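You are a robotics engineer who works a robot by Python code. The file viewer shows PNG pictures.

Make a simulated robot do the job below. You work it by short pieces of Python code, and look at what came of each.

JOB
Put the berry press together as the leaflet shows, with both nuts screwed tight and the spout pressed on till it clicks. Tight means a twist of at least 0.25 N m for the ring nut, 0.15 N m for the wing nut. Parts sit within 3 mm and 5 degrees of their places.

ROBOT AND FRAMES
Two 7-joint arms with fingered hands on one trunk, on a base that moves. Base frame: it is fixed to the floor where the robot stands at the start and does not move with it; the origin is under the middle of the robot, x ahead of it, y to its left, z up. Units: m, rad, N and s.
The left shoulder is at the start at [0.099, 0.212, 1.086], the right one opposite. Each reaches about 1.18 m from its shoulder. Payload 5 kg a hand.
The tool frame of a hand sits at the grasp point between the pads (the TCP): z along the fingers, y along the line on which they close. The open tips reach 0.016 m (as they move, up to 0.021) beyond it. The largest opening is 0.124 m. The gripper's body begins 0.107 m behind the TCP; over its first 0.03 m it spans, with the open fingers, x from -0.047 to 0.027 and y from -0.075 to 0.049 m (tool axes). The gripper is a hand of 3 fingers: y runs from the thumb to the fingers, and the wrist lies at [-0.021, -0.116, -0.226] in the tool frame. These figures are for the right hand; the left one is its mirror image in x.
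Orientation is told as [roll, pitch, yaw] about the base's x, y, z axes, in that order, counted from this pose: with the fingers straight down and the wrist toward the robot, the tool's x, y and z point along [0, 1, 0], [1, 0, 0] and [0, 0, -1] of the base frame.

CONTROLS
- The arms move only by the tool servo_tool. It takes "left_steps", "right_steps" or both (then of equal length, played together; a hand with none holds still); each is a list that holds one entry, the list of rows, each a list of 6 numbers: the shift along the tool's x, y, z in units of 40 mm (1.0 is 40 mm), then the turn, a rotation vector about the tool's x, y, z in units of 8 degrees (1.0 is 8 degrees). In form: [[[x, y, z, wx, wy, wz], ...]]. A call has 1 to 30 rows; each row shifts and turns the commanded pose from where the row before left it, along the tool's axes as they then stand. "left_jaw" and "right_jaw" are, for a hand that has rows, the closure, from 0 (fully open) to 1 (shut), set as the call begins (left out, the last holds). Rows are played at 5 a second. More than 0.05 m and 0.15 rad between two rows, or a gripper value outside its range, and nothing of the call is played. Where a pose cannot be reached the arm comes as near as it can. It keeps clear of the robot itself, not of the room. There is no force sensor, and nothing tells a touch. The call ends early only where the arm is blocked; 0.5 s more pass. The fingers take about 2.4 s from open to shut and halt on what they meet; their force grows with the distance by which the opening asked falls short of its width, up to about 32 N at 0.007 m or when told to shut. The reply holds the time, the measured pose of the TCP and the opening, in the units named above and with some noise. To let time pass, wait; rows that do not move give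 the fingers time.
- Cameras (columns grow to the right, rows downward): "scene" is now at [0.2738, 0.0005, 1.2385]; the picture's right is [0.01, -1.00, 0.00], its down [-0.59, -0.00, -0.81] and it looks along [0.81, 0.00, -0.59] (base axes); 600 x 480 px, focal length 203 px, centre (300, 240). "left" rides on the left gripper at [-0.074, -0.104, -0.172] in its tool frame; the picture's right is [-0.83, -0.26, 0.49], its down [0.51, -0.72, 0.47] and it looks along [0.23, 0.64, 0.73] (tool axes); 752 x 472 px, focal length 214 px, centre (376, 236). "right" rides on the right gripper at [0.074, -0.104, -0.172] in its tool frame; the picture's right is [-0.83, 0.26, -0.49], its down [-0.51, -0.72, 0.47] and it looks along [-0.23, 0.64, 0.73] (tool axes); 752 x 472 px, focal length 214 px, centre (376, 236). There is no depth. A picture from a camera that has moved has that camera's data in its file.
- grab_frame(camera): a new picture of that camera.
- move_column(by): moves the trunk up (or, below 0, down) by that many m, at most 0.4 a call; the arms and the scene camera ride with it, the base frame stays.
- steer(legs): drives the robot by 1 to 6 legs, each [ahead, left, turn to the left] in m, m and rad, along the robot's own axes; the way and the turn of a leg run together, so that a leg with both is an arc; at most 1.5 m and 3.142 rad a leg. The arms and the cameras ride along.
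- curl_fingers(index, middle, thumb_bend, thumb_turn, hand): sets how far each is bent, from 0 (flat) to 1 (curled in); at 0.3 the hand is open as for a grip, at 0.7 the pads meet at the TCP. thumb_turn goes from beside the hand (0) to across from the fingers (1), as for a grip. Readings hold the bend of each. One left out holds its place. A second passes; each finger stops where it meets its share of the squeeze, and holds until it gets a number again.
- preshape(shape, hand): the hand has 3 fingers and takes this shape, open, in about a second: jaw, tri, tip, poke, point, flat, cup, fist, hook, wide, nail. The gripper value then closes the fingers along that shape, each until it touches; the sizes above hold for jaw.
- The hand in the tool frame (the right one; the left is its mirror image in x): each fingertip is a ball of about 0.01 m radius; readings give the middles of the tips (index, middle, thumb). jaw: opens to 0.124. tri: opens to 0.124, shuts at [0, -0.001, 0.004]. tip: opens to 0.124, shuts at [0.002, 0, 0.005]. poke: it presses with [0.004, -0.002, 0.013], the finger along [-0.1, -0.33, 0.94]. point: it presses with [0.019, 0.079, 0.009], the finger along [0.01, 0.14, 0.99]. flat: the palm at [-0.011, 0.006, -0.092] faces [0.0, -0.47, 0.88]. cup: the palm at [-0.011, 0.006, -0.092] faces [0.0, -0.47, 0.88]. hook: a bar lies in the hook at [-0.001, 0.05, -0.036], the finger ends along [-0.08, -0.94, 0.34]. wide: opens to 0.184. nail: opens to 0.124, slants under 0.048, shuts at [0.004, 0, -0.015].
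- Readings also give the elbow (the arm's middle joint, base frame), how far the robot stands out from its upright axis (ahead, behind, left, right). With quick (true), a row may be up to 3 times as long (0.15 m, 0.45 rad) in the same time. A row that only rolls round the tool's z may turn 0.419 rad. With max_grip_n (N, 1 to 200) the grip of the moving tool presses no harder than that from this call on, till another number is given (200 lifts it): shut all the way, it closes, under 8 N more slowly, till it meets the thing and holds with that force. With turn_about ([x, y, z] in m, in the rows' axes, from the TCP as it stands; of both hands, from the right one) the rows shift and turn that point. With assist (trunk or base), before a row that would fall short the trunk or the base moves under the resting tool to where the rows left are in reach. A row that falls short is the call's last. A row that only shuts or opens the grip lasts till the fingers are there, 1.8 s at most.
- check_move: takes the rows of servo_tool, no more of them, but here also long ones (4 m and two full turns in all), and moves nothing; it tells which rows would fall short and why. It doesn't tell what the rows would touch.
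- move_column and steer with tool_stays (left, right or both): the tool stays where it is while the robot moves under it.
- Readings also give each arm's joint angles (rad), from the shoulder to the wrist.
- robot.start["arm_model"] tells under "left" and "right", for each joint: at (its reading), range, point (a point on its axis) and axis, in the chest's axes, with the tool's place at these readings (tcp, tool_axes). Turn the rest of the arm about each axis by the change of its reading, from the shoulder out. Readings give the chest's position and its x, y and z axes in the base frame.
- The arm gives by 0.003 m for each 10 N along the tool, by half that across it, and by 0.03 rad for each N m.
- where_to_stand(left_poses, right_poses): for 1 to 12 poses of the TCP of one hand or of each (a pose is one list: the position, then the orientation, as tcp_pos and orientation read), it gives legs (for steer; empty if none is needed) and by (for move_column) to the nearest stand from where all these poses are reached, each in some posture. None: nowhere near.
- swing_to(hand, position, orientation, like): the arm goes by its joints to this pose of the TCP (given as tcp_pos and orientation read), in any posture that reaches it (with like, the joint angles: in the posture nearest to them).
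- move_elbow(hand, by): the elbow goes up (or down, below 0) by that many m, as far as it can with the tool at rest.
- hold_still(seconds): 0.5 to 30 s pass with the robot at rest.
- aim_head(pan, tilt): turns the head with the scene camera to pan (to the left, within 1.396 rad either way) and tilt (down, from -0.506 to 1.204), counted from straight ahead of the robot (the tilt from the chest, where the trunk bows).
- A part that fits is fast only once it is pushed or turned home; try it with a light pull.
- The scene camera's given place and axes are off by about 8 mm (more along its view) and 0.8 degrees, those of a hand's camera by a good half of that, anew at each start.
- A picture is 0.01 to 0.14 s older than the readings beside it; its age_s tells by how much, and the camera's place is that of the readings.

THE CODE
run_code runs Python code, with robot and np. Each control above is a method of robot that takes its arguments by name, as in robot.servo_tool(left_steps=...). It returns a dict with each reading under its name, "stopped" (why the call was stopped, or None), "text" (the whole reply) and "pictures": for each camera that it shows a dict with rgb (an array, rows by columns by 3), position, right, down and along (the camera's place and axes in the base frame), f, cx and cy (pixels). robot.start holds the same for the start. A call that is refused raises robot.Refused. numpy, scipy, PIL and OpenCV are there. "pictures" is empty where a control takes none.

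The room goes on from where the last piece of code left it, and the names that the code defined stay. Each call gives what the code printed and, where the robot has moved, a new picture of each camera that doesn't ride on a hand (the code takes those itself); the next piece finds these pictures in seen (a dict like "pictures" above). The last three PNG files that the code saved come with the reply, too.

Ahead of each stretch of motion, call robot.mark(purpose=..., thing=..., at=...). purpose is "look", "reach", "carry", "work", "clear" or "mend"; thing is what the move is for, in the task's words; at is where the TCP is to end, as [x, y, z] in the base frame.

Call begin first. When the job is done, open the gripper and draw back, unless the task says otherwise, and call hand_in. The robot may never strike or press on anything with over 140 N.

Request:
begin()

```text
The code runs in /workdir/runs/start0.
clock: 0.0
left_tcp_pos: [0.7673, 0.391, 1.1138]
left_orientation: [0.0, 0.0, -0.001]
left_gripper_width: 0.1237
left_shape: jaw
left_bend: [0.3, 0.3, 0.3, 0.97]
left_fingertips: [[-0.0082, 0.0705, 0.0044], [0.0162, 0.0717, 0.0053], [-0.0002, -0.0724, 0.0022]]
left_joint angles: [1.782, 0.778, -0.298, 1.766, 0.92, -1.981, 0.382]
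left_elbow: [0.4282, 0.539, 0.9755]
right_tcp_pos: [0.6388, -0.269, 1.1117]
right_orientation: [0.001, 0.0, -0.001]
right_gripper_width: 0.1237
right_shape: jaw
right_bend: [0.3, 0.3, 0.3, 0.97]
right_fingertips: [[0.009, 0.0715, 0.0042], [-0.0157, 0.0722, 0.0051], [0.0003, -0.0723, 0.0015]]
right_joint angles: [1.955, 0.965, -0.613, 2.157, -1.887, 1.946, -2.244]
right_elbow: [0.3841, -0.5927, 1.0431]
trunk travel left (down, up): [-0.275, 0.288]
robot x, y, heading: [-0.0005, 0.0011, 0.0]
stands out: [0.864, 0.297, 0.634, 0.689]
chest position: [0.0822, 0.0005, 1.098]
chest axes: [[0.8074, 0.0, -0.59], [0.0, 1.0, 0.0], [0.59, 0.0, 0.8074]]
head pan, tilt: [0.007, 0.628]
at 0 s; pictures: scene
```

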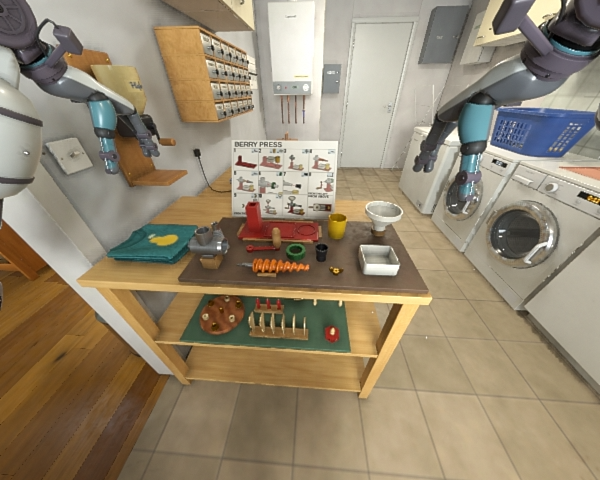

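```python
import numpy as np, cv2, json
from PIL import Image
print(robot.start.keys())
print(robot.start['arm_model'])
def save(p,name,crop=None,scale=1):
    im=Image.fromarray(np.asarray(p['rgb']).astype(np.uint8))
    if crop: im=im.crop(crop)
    if scale!=1: im=im.resize((int(im.width*scale),int(im.height*scale)),Image.LANCZOS)
    im.save(name)
S=robot.grab_frame(camera='scene'); print(S.keys()); print(S['text'])
L=robot.grab_frame(camera='left'); R=robot.grab_frame(camera='right')
s0=S['pictures']['scene']; l0=L['pictures']['left']; r0=R['pictures']['right']
for p in (s0,l0,r0): print({k:v for k,v in p.items() if k!='rgb'})
save(s0,'s.png',(170,130,430,310),5); save(l0,'l.png',None,1.5); save(r0,'r.png',None,1.5)
```

```text
dict_keys(['stopped', 'text', 'clock', 'left_tcp_pos', 'left_orientation', 'left_gripper_width', 'left_shape', 'left_bend', 'left_fingertips', 'left_joint angles', 'left_elbow', 'right_tcp_pos', 'right_orientation', 'right_gripper_width', 'right_shape', 'right_bend', 'right_fingertips', 'right_joint angles', 'right_elbow', 'trunk travel left (down, up)', 'robot x, y, heading', 'stands out', 'chest position', 'chest axes', 'head pan, tilt', 'pictures', 'arm_model'])
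{'left': {'at': [1.7825, 0.77877, -0.29793, 1.76627, 0.91961, -1.98043, 0.38153], 'range': [[-1.15192, 2.96706], [-0.40143, 2.56563], [-2.56563, 2.56563], [0.03491, 2.51327], [-2.86234, 2.86234], [-2.00713, 2.00713], [-3.00197, 3.00197]], 'point': [[0.02, 0.1279, 0.0], [0.02, 0.2117, 0.0], [0.1199, 0.3125, 0.0215], [0.3529, 0.5403, 0.1066], [0.3585, 0.5153, 0.2502], [0.3181, 0.4128, 0.5295], [0.3708, 0.4128, 0.5136]], 'axis': [[0.0, -1.0, 0.0], [-0.2101, 0.0, 0.9777], [-0.6959, -0.7024, -0.1495], [0.7182, -0.6804, -0.1459], [0.1344, 0.3413, -0.9303], [-0.1078, -0.9282, -0.3561], [-0.9571, -0.0001, 0.2899]], 'slides': [False, False, False, False, False, False, False], 'tcp': [0.5446, 0.3915, 0.4158], 'tool_axes': [[-0.0001, 1.0, -0.0002], [0.8075, 0.0002, 0.5899], [0.5899, -0.0001, -0.8075]]}, 'right': {'at': [1.95547, 0.96569, -0.61296, 2.15723, -1.886, 1.94517, -2.24414], 'range': [[-1.15192, 2.96706], [-0.40143, 2.56563], [-2.56563, 2.56563], [0.03491, 2.51327], [-2.86234, 2.86234], [-2.00713, 2.00713], [-3.00197, 3.00197]], 'point': [[0.02, -0.128, 0.0], [0.02, -0.2117, 0.0], [0.0957, -0.3298, 0.0306], [0.2769, -0.5935, 0.1357], [0.2696, -0.5087, 0.2541], [0.2149, -0.2902, 0.4527], [0.2675, -0.2902, 0.4368]], 'axis': [[0.0, -1.0, 0.0], [0.3753, 0.0, -0.9269], [0.5272, -0.8225, 0.2135], [-0.8395, -0.4652, 0.2808], [-0.1821, 0.7278, 0.6612], [-0.2265, 0.6233, -0.7484], [0.9572, 0.0001, -0.2896]], 'slides': [False, False, False, False, False, False, False], 'tcp': [0.4415, -0.2688, 0.339], 'tool_axes': [[-0.0002, 1.0, -0.0003], [0.8073, 0.0003, 0.5902], [0.5902, -0.0002, -0.8073]]}}
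dict_keys(['stopped', 'text', 'taken', 'pictures'])
taken
{'position': array([2.7380e-01, 5.0000e-04, 1.2385e+00]), 'right': array([ 0.0061, -1.    ,  0.    ]), 'down': array([-0.5874, -0.0036, -0.8093]), 'along': array([ 0.8093,  0.0049, -0.5874]), 'f': 202.9, 'cx': 300.0, 'cy': 240.0, 'age_s': 0.092}
{'position': array([0.6639, 0.3178, 1.2835]), 'right': array([-0.2612, -0.8301, -0.4926]), 'down': array([-0.722 ,  0.5068, -0.4712]), 'along': array([ 0.6407,  0.2325, -0.7317]), 'f': 214.3, 'cx': 376.0, 'cy': 236.0, 'age_s': 0.077}
{'position': array([ 0.5357, -0.1949,  1.2827]), 'right': array([ 0.2616, -0.8296,  0.4933]), 'down': array([-0.7217, -0.5075, -0.4707]), 'along': array([ 0.6408, -0.2328, -0.7315]), 'f': 214.3, 'cx': 376.0, 'cy': 236.0, 'age_s': 0.094}
at 0 s; pictures: s.png, l.png, r.png
```

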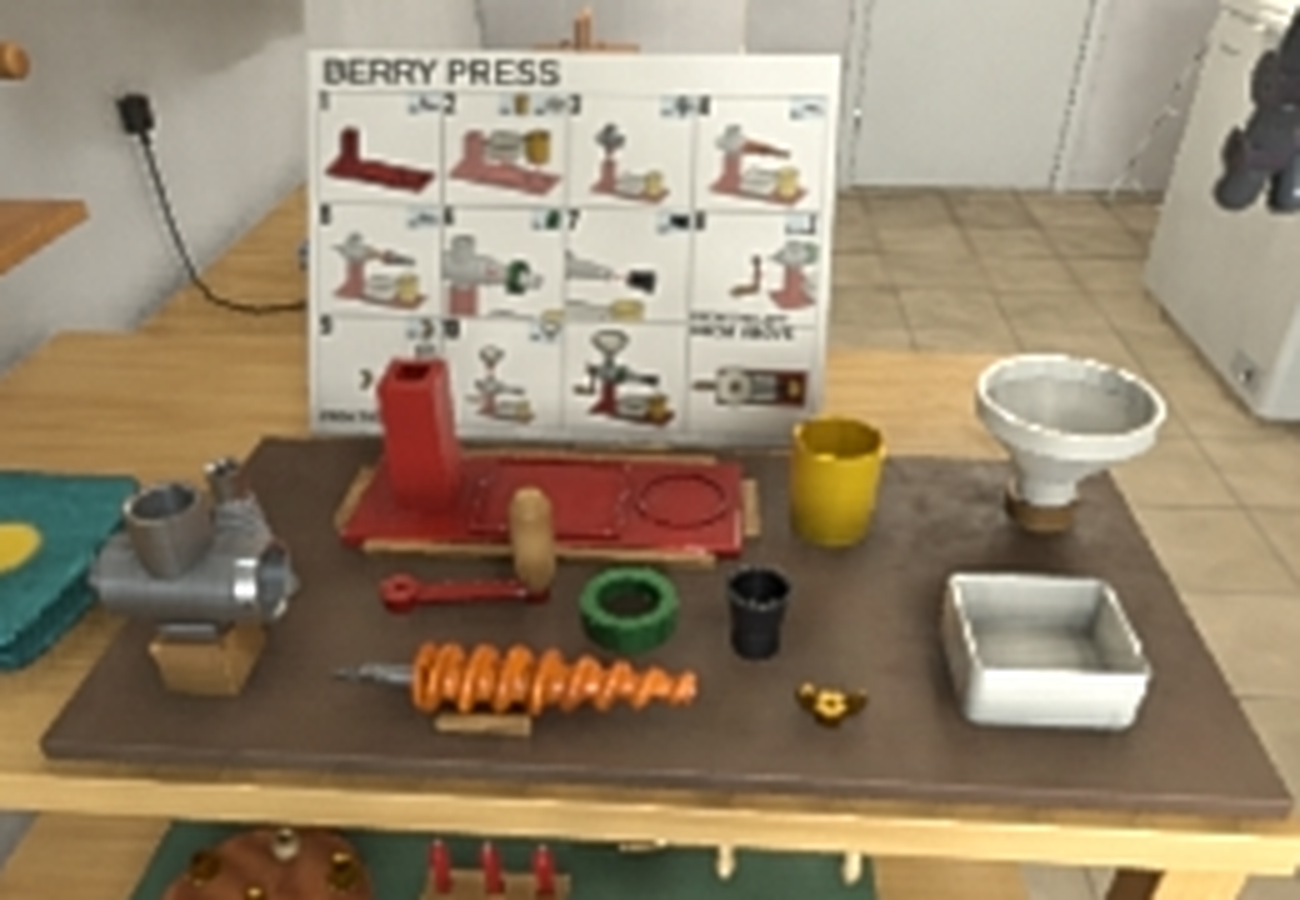

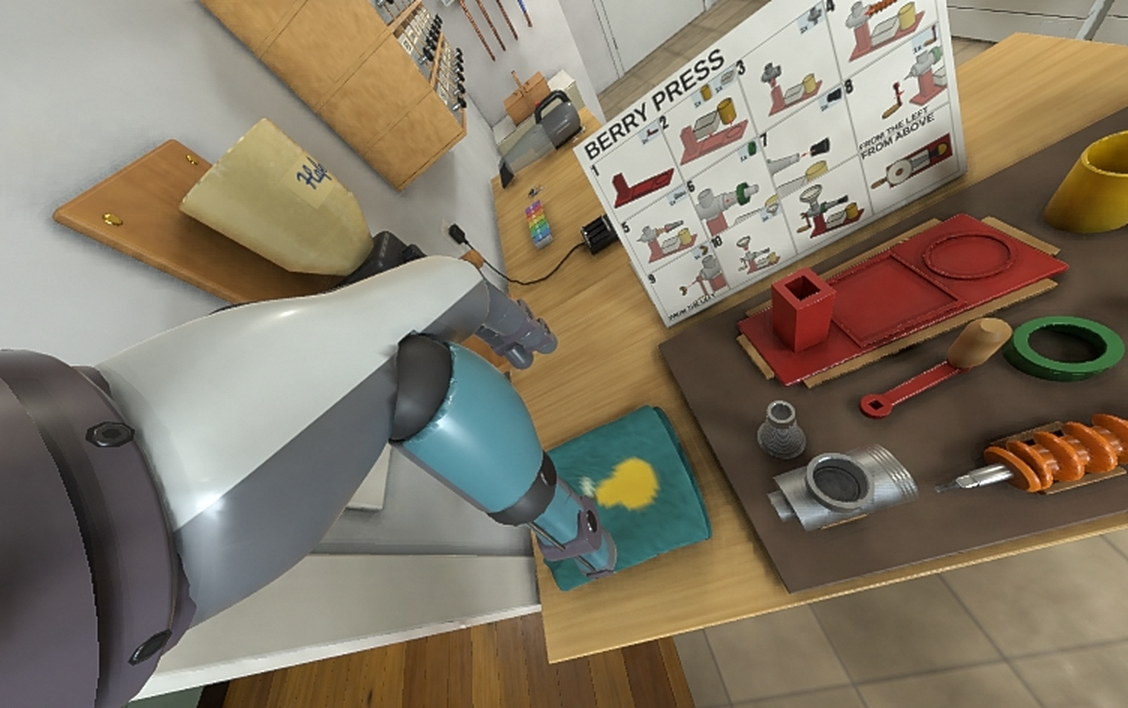

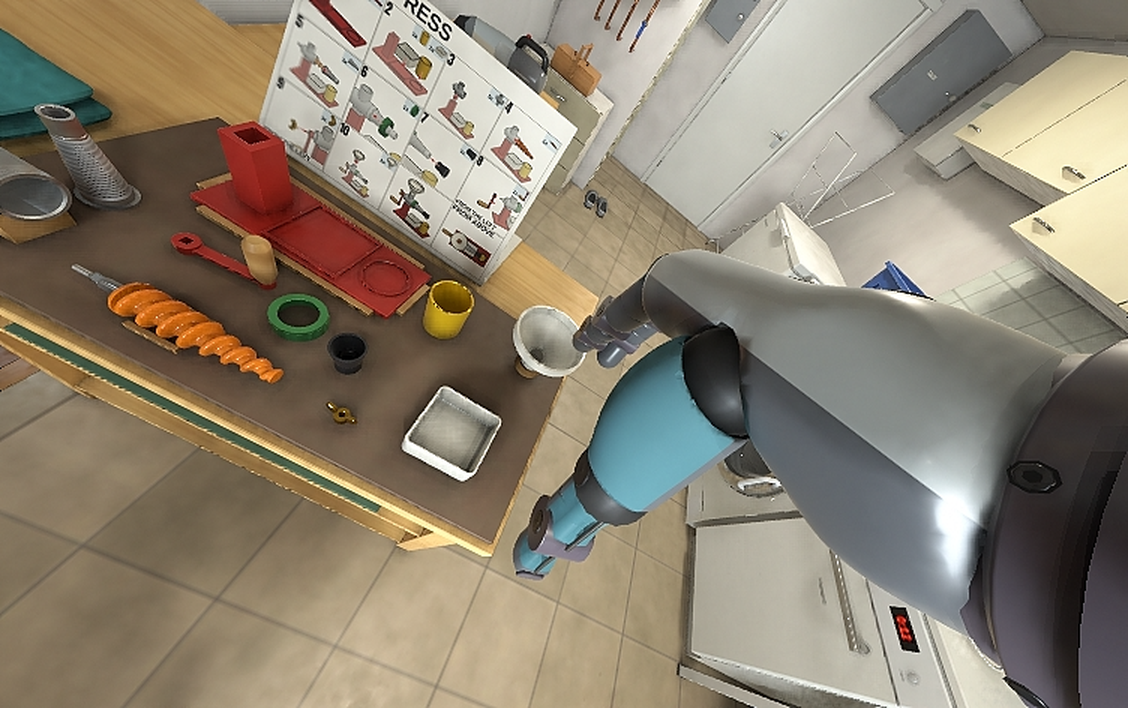

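```python
def grab(cam,n=1):
    ps=[robot.grab_frame(camera=cam)['pictures'][cam] for i in range(n)]
    p=dict(ps[-1]); p['rgb']=np.mean([np.asarray(q['rgb'],float) for q in ps],0)
    for k in ('position','right','down','along'): p[k]=np.mean([q[k] for q in ps],0)
    return p
s0=grab('scene',8); l0=grab('left',8); r0=grab('right',8)
def rectify(p,quad,name,size=(1500,1100)):
    H=cv2.getPerspectiveTransform(np.float32(quad),np.float32([[0,0],[size[0],0],[size[0],size[1]],[0,size[1]]]))
    im=cv2.warpPerspective(np.asarray(p['rgb']).astype(np.float32),H,size,flags=cv2.INTER_CUBIC)
    Image.fromarray(np.clip(im,0,255).astype(np.uint8)).save(name)
rectify(l0,[(382,100),(623,-60),(645,113),(445,218)],'l.png')
save(l0,'l2.png',(480,120,752,400),5)
save(r0,'r.png',(0,50,420,350),3.5)
```

```text
at 0 s; pictures: l.png, l2.png, r.png
```

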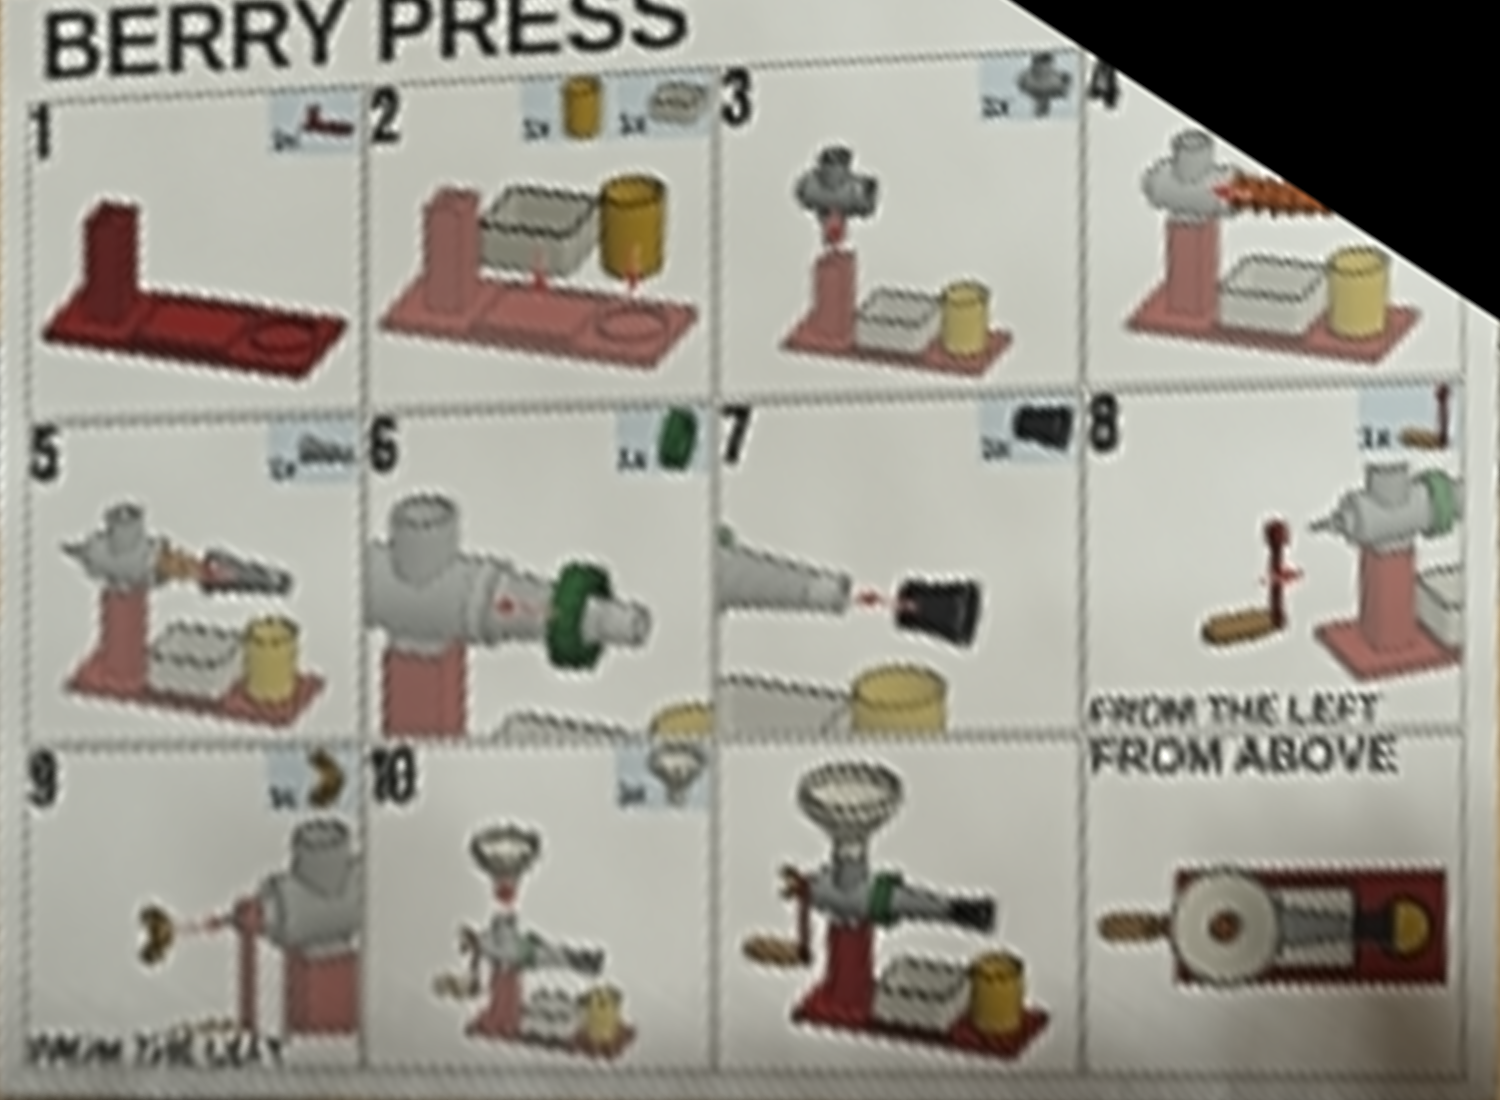

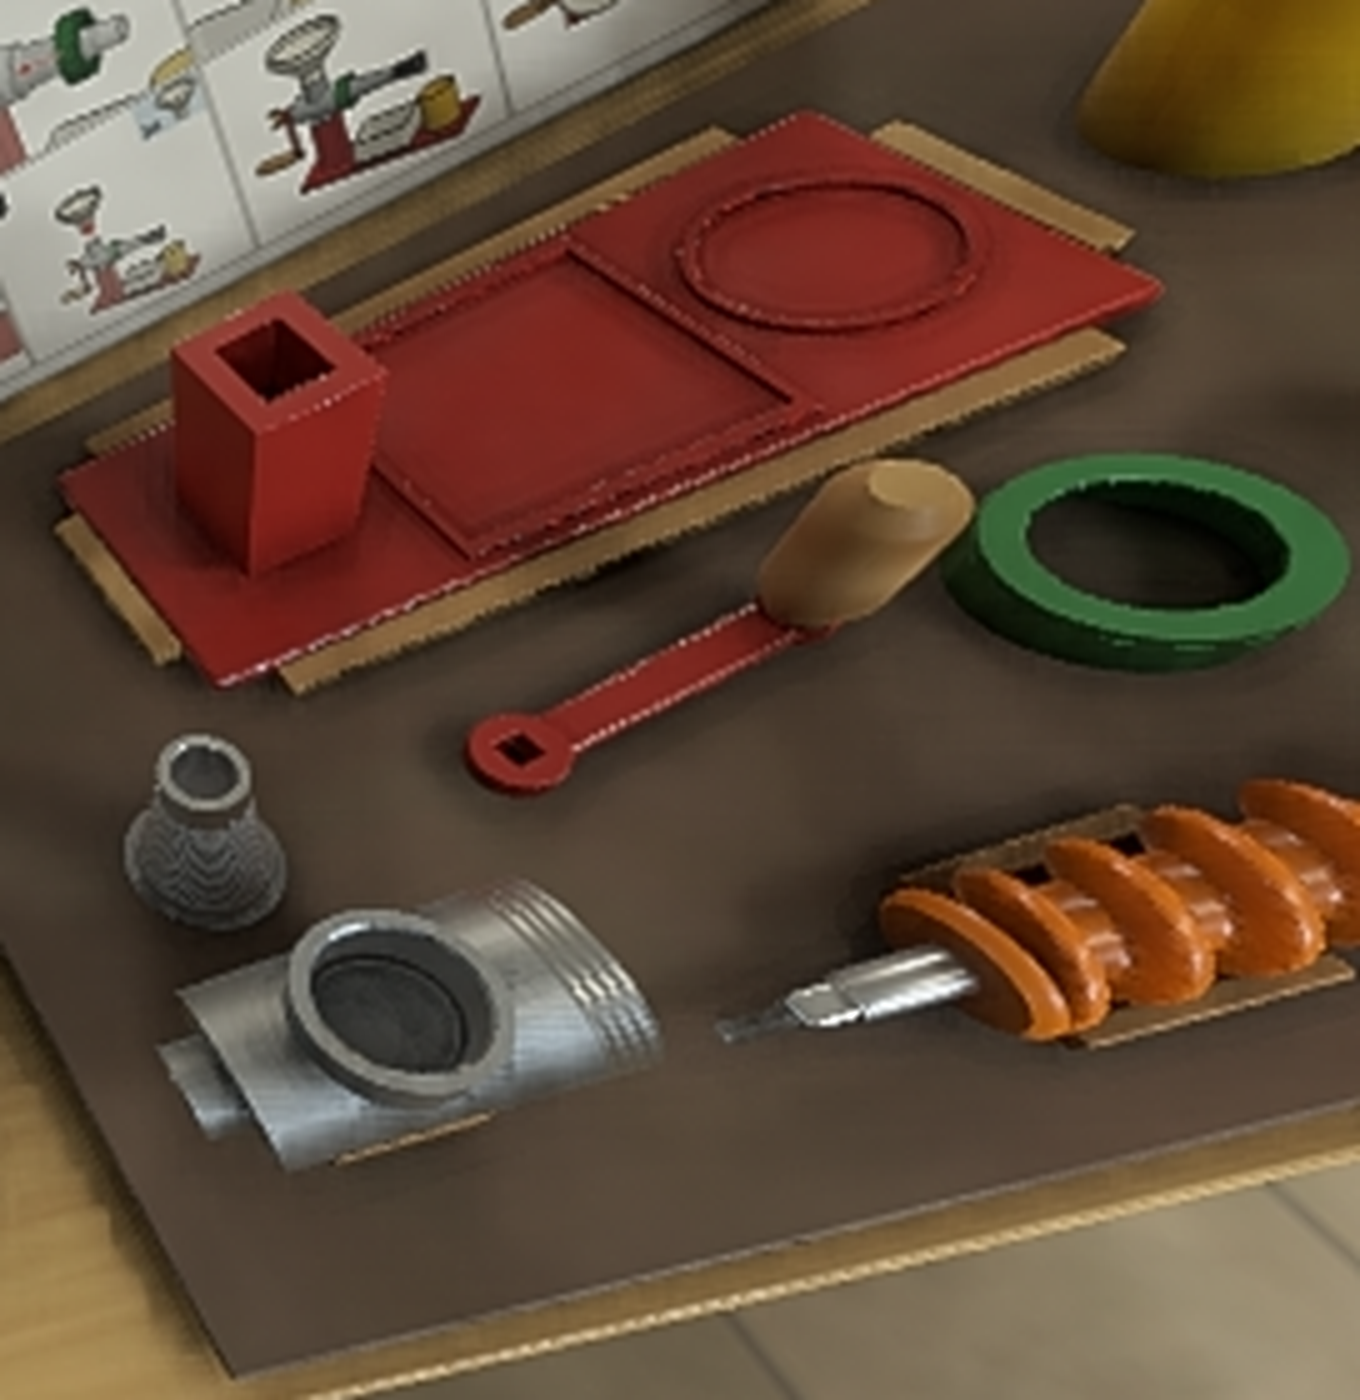

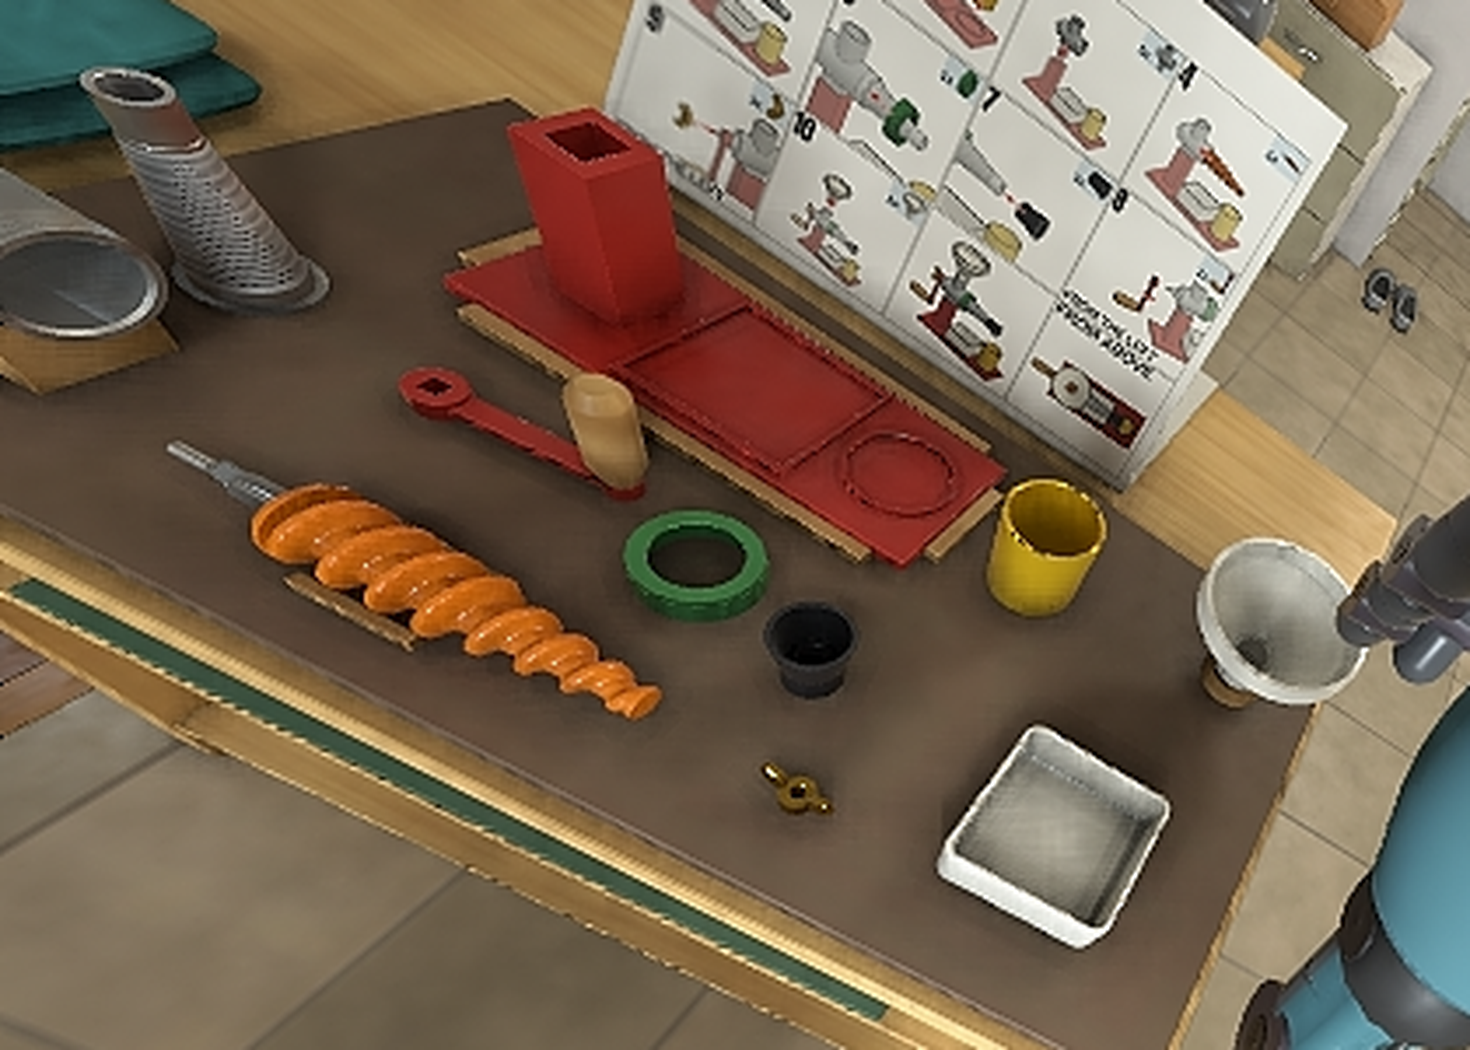

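```python
lib = r'''
import numpy as np, cv2
from PIL import Image, ImageDraw
from scipy.spatial.transform import Rotation as Rot
from scipy.optimize import least_squares
np.set_printoptions(precision=4,suppress=True,linewidth=160)
A=lambda *x: np.array(x[0] if len(x)==1 else x,float)
def unit(v): v=np.asarray(v,float); return v/np.linalg.norm(v)
def ray(p,uv):
    d=p['along']+p['right']*(uv[0]-p['cx'])/p['f']+p['down']*(uv[1]-p['cy'])/p['f']
    return np.asarray(p['position'],float),unit(d)
def proj(p,X):
    d=np.asarray(X,float)-p['position']; z=d@p['along']
    return np.stack([p['cx']+p['f']*(d@p['right'])/z,p['cy']+p['f']*(d@p['down'])/z],-1)
def onplane(p,uv,val,ax=2):
    o,d=ray(p,uv); return o+d*(val-o[ax])/d[ax]
def tri(*obs):
    M=np.zeros((3,3));b=np.zeros(3)
    for p,uv in obs:
        o,d=ray(p,uv);P=np.eye(3)-np.outer(d,d);M+=P;b+=P@o
    X=np.linalg.solve(M,b)
    r=least_squares(lambda X:np.concatenate([proj(p,X)-np.asarray(uv) for p,uv in obs]),X)
    return r.x,r.fun
def zoom(p,name,box,s=None,curves=(),pts=(),grid=10,gamma=1.0):
    # pixel coords: pixel i spans [i,i+1)
    x0,y0,x1,y1=[int(round(b)) for b in box]
    if s is None: s=min(1400/(x1-x0),1200/(y1-y0))
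    a=np.clip(np.asarray(p['rgb'],float),0,255)
    a=255*(a/255)**gamma
    im=Image.fromarray(a.astype(np.uint8)).crop((x0,y0,x1,y1)).resize((int((x1-x0)*s),int((y1-y0)*s)),Image.BICUBIC)
    d=ImageDraw.Draw(im)
    if grid:
        for x in range((x0//grid+1)*grid,x1,grid):
            d.line([((x-x0)*s,0),((x-x0)*s,8)],fill=(255,255,0)); d.text(((x-x0)*s+2,8),str(x),fill=(255,255,0))
            for y in range((y0//grid+1)*grid,y1,grid): d.point([((x-x0)*s+i,(y-y0)*s+j) for i in(-1,0) for j in (-1,0)],fill=(0,255,255))
        for y in range((y0//grid+1)*grid,y1,grid):
            d.line([(0,(y-y0)*s),(8,(y-y0)*s)],fill=(255,255,0)); d.text((10,(y-y0)*s-5),str(y),fill=(255,255,0))
    cols=[(0,255,0),(255,0,255),(0,200,255),(255,255,0),(255,128,0),(255,255,255)]
    for i,c in enumerate(curves):
        uv=(proj(p,c)-[x0,y0])*s
        d.line([tuple(q) for q in uv],fill=cols[i%6],width=1)
    for i,c in enumerate(pts):
        u,v=(proj(p,c)-[x0,y0])*s
        d.line([(u-5,v),(u+5,v)],fill=cols[i%6]); d.line([(u,v-5),(u,v+5)],fill=cols[i%6])
    im.save(name); print(name,'box',(x0,y0,x1,y1),'scale',round(s,3))
    return im
def circ(c,n,r,N=48):
    n=unit(n);a=unit(np.cross(n,[0.3,0.5,0.81]));b=np.cross(n,a);t=np.linspace(0,2*np.pi,N+1)
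    return np.asarray(c)+r*(np.outer(np.cos(t),a)+np.outer(np.sin(t),b))
'''
open('lib.py','w').write(lib); exec(lib)
import pickle
pickle.dump((s0,l0,r0),open('p0.pkl','wb'))
def Z(x0,y0,s): return lambda u,v:(x0+u/s,y0+v/s)
zl=Z(480,120,5); zr=Z(0,50,3.5); zs=Z(170,130,5)
P={'colTop1':[(l0,zl(172,353)),(r0,zr(508,128)),(s0,zs(379,381))],
'colTop2':[(l0,zl(286,292)),(r0,zr(592,108))],
'colTop3':[(l0,zl(387,370)),(r0,zr(661,152))],
'colTop4':[(l0,zl(258,432)),(r0,zr(588,178))],
'baseNL':[(l0,zl(220,682)),(r0,zr(444,279)),(s0,zs(341,540))],
'baseNR':[(l0,zl(1163,287)),(r0,zr(900,558)),(s0,zs(742,551))],
'baseFR':[(l0,zl(806,110)),(r0,zr(1005,470)),(s0,zs(741,463))],
'matFL':[(l0,(440,229.5)),(r0,zr(510,99)),(s0,zs(266,438))],
'crankhole':[(l0,zl(519,748)),(r0,zr(434,386)),(s0,zs(398,589))],
'handletop':[(l0,zl(903,484)),(r0,zr(597,388))],
'screentop':[(l0,zl(203,771)),(r0,zr(129,86)),(s0,zs(225,468))],
'augertip':[(l0,zl(720,1030)),(r0,zr(170,446)),(s0,zs(336,674))],
'ringtop':[(l0,zl(1160,545)),(r0,zr(696,556)),(s0,zs(629,599))],
'cupringc':[(l0,zl(826,250)),(r0,zr(898,472)),(s0,zs(682,499))],
'cuptop':[(r0,zr(1053,517)),(s0,zs(838,438))],
'spouttop':[(r0,zr(811,633)),(s0,zs(758,585))],
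'wing':[(r0,zr(798,790)),(s0,zs(830,700))],
'tray1':[(r0,zr(1036,724)),(s0,zs(950,575))],
'tray2':[(r0,zr(1172,806)),(s0,zs(1106,578))],
'tray3':[(r0,zr(1088,934)),(s0,zs(1153,676))],
'tray4':[(r0,zr(938,852)),(s0,zs(969,671))],
'hopper':[(r0,zr(1283,615)),(s0,zs(1071,396))],
'bodytop':[(l0,zl(398,1005)),(s0,zs(163,503))],
'bodymouth':[(r0,zr(75,285)),(s0,zs(275,582))],
'augerend':[(r0,zr(641,702)),(s0,zs(693,688))],
}
for k,o in P.items(): print(k,*tri(*o))
```

```text
colTop1 [0.8681 0.1793 0.9462] [ 2.9246  9.0148  6.4978 -6.8879 -0.1874 -1.3247]
colTop2 [0.8698 0.1469 0.9667] [ 0.2591  0.7187  0.5705 -0.6413]
colTop3 [0.862  0.1259 0.9435] [-3.3742 -9.8086 -7.876   8.9033]
colTop4 [0.865  0.1587 0.9181] [-0.782  -2.4011 -1.8122  2.0617]
baseNL [0.8169 0.2039 0.8488] [-0.2186 -0.2645 -0.3982 -0.2095  1.1532  0.6648]
baseNR [ 0.799  -0.0613  0.8534] [-0.3773 -0.9606 -1.5043  0.1289  1.8745  0.857 ]
baseFR [ 0.9062 -0.0696  0.852 ] [-0.2715 -0.4802 -1.0372 -0.7959  2.12    1.3543]
matFL [0.9638 0.3021 0.8421] [-0.2608 -0.4261 -0.3811  0.0476  0.6854  0.4847]
crankhole [0.7566 0.1521 0.8531] [-0.1969 -0.4854 -0.5819 -0.4865  1.5741  1.3089]
handletop [0.7625 0.0667 0.9152] [-0.0659 -0.2584 -0.2163  0.2525]
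screentop [0.767  0.2451 0.9343] [-0.1259 -0.7611 -0.4096  0.1378  0.3426  0.8298]
augertip [0.6737 0.172  0.8598] [ 0.2181  0.0337  0.2357 -0.9926  0.0653  1.5013]
ringtop [0.7371 0.0091 0.8611] [-0.2529 -0.7468 -1.181  -0.5574  2.248   1.5121]
cupringc [ 0.8544 -0.0253  0.856 ] [-0.2666 -0.3575 -0.954  -0.6492  2.1588  1.0288]
cuptop [ 0.8513 -0.124   0.9043] [-0.3329 -1.3638  1.5901  1.5096]
spouttop [ 0.7215 -0.0638  0.8827] [-0.4974 -1.7781  2.2168  1.9715]
wing [ 0.6593 -0.1004  0.8538] [-0.8721 -2.3186  2.9673  2.195 ]
tray1 [ 0.7393 -0.1793  0.8759] [-0.9359 -2.3778  2.9443  2.1036]
tray2 [ 0.7321 -0.2676  0.8801] [-1.423  -2.817   3.556   2.0079]
tray3 [ 0.6459 -0.2555  0.8875] [-1.263  -2.2003  2.9429  1.416 ]
tray4 [ 0.6552 -0.1718  0.8771] [-1.4986 -3.3055  4.3187  2.7287]
hopper [ 0.8595 -0.2745  0.9305] [-0.7352 -1.9122  2.2937  1.6689]
bodytop [0.6961 0.2497 0.9576] [ 0.2423 -0.6014 -1.1062  0.7557]
bodymouth [0.6953 0.1997 0.9083] [-0.0166 -0.4168  0.5544  0.7514]
augerend [ 0.6621 -0.0252  0.8609] [-0.4646 -1.5882  2.0401  1.7715]
at 0 s; pictures: none, as the robot has not moved
```

```python
zoom(l0,'a.png',(490,255,630,365),gamma=0.7)
zoom(r0,'b.png',(0,55,140,185),gamma=0.7)
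zoom(s0,'c.png',(180,190,300,290),gamma=0.8)
```

```text
a.png box (490, 255, 630, 365) scale 10.0
b.png box (0, 55, 140, 185) scale 9.231
c.png box (180, 190, 300, 290) scale 11.667
at 0 s; pictures: a.png, b.png, c.png
```

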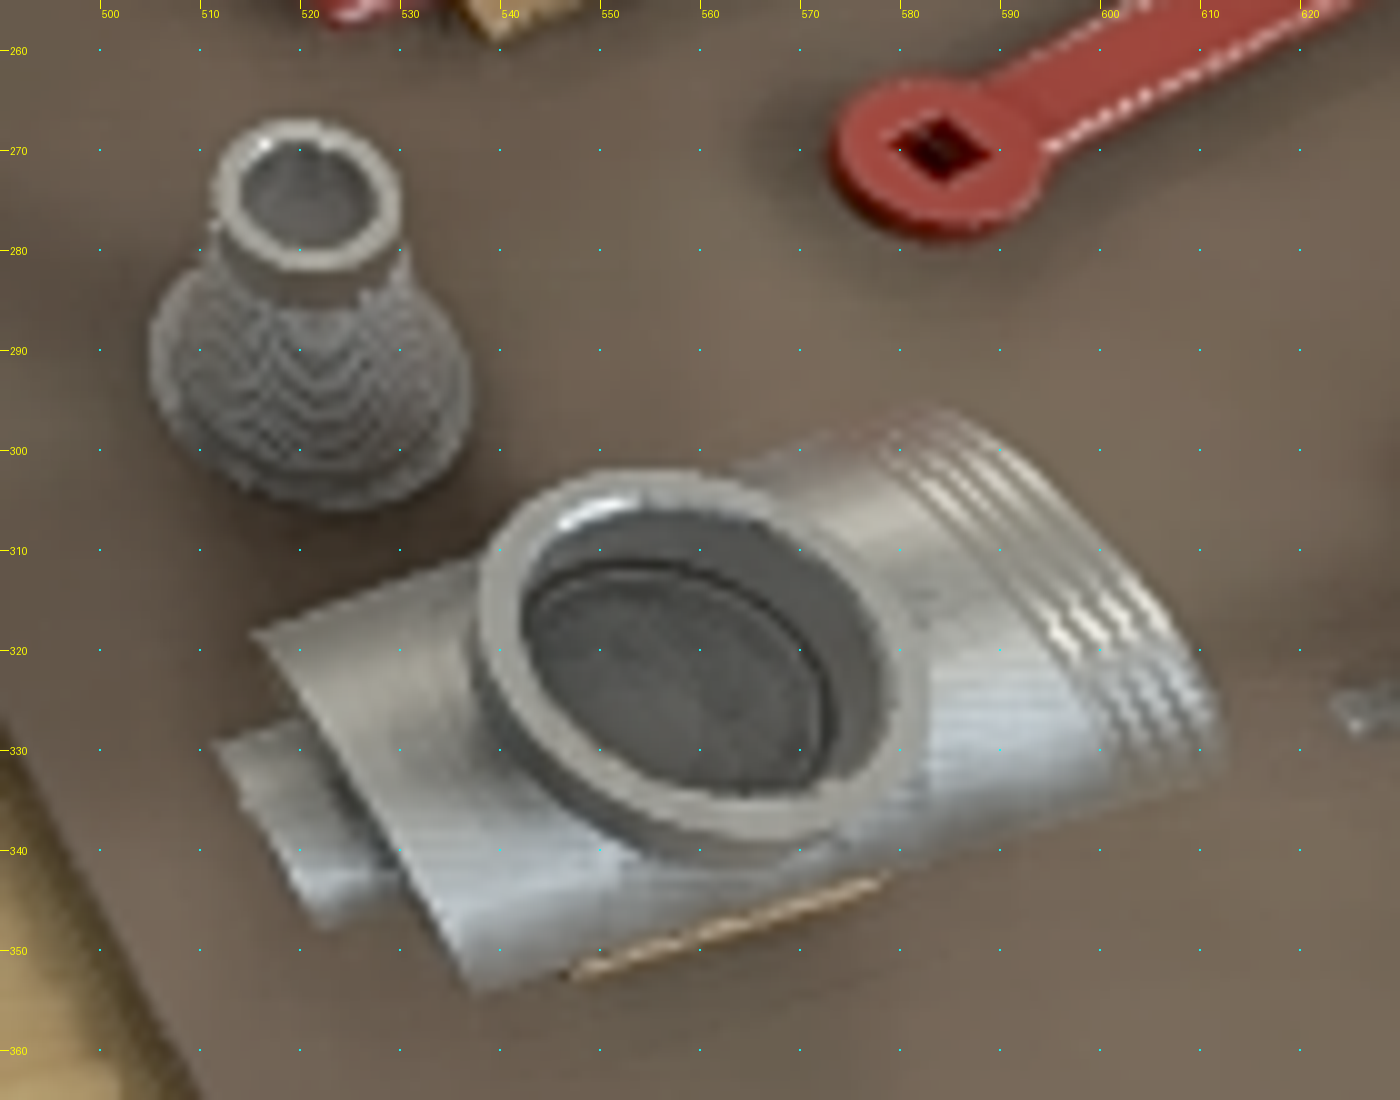

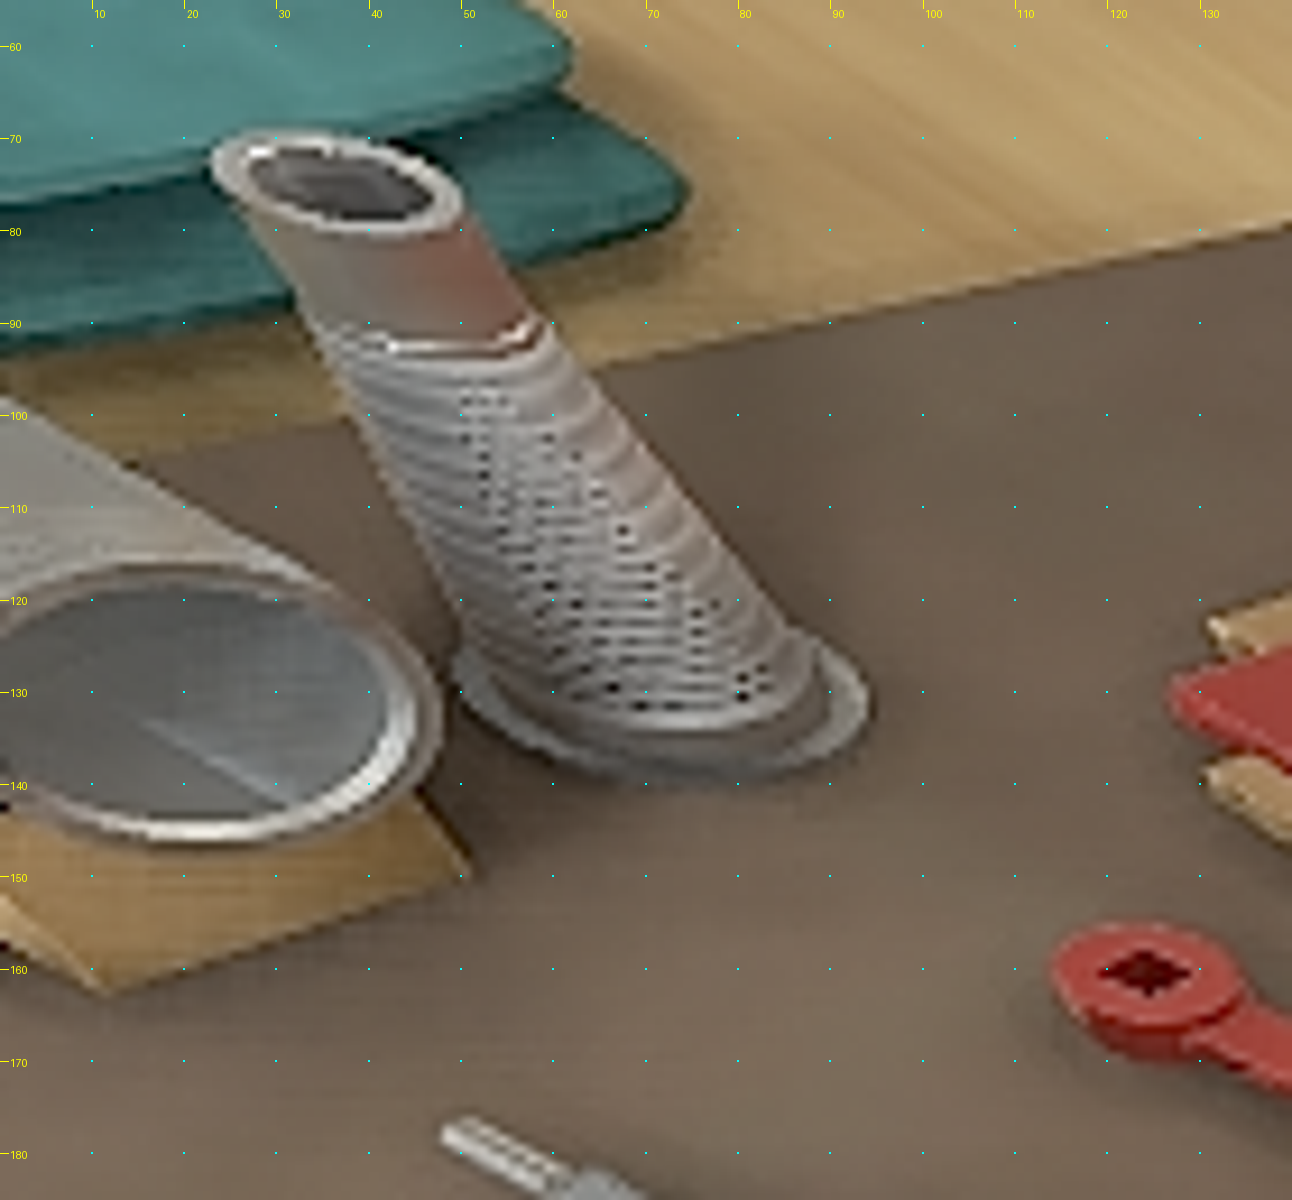

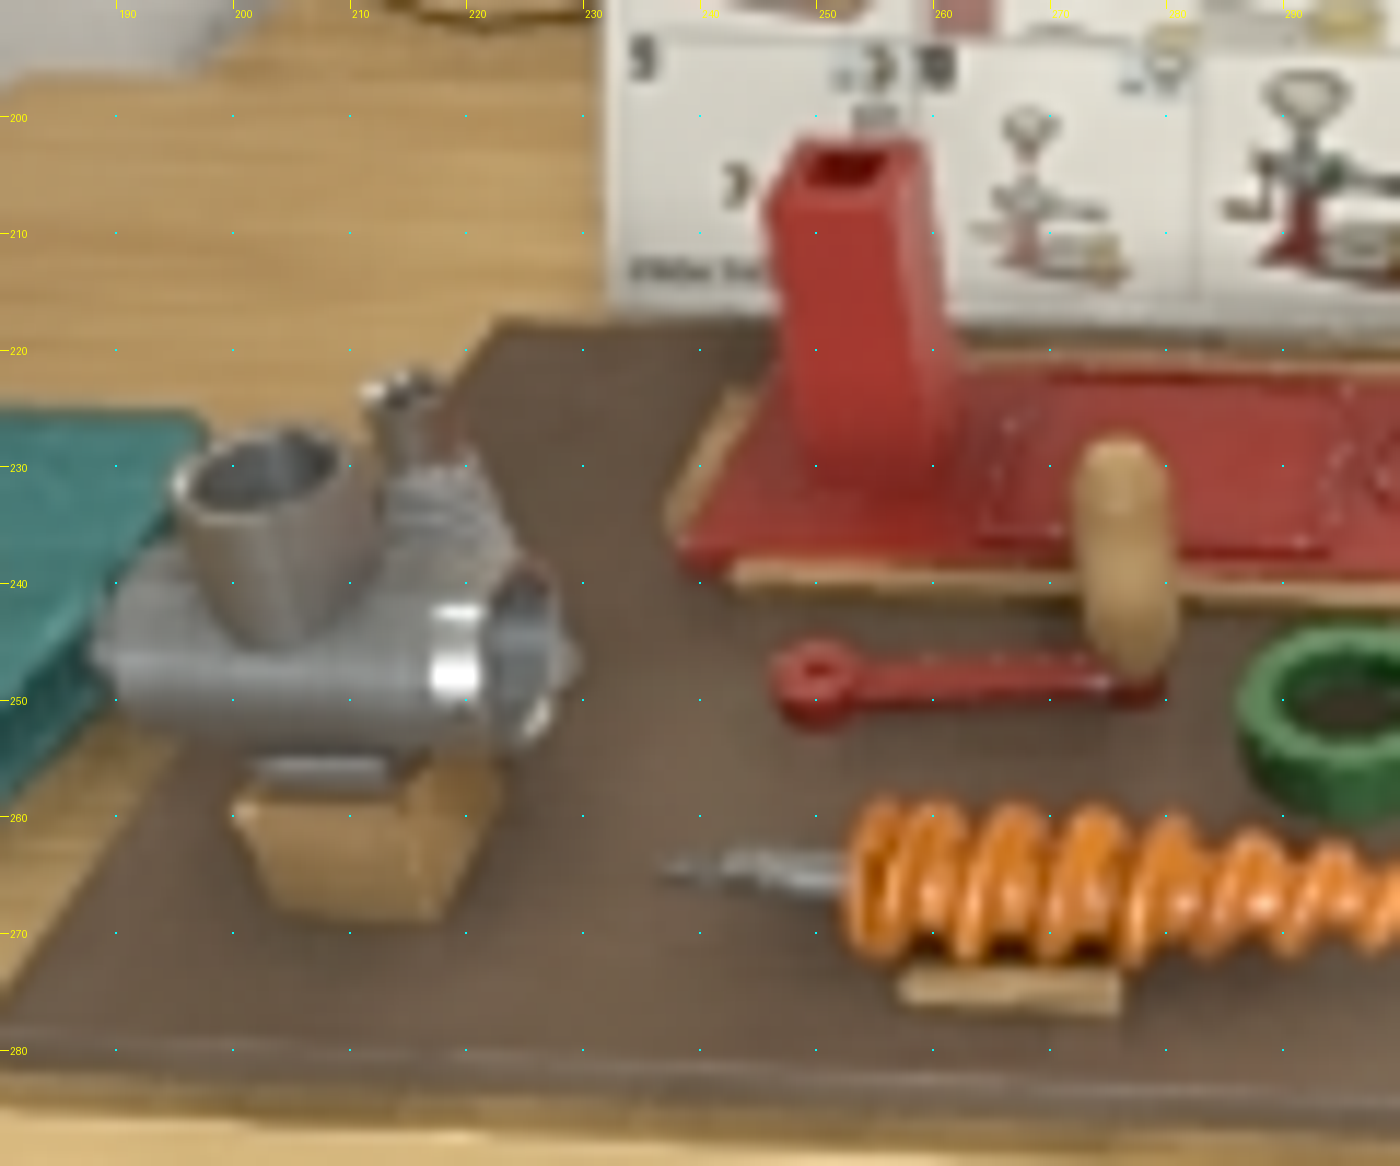

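```python
zoom(r0,'a.png',(170,160,400,330),gamma=0.8)
zoom(s0,'b.png',(280,190,410,290),gamma=0.8)
rectify(r0,[(204,-30),(385,85),(320,190),(171,85)],'c.png')
```

```text
a.png box (170, 160, 400, 330) scale 6.087
b.png box (280, 190, 410, 290) scale 10.769
at 0 s; pictures: a.png, b.png, c.png
```

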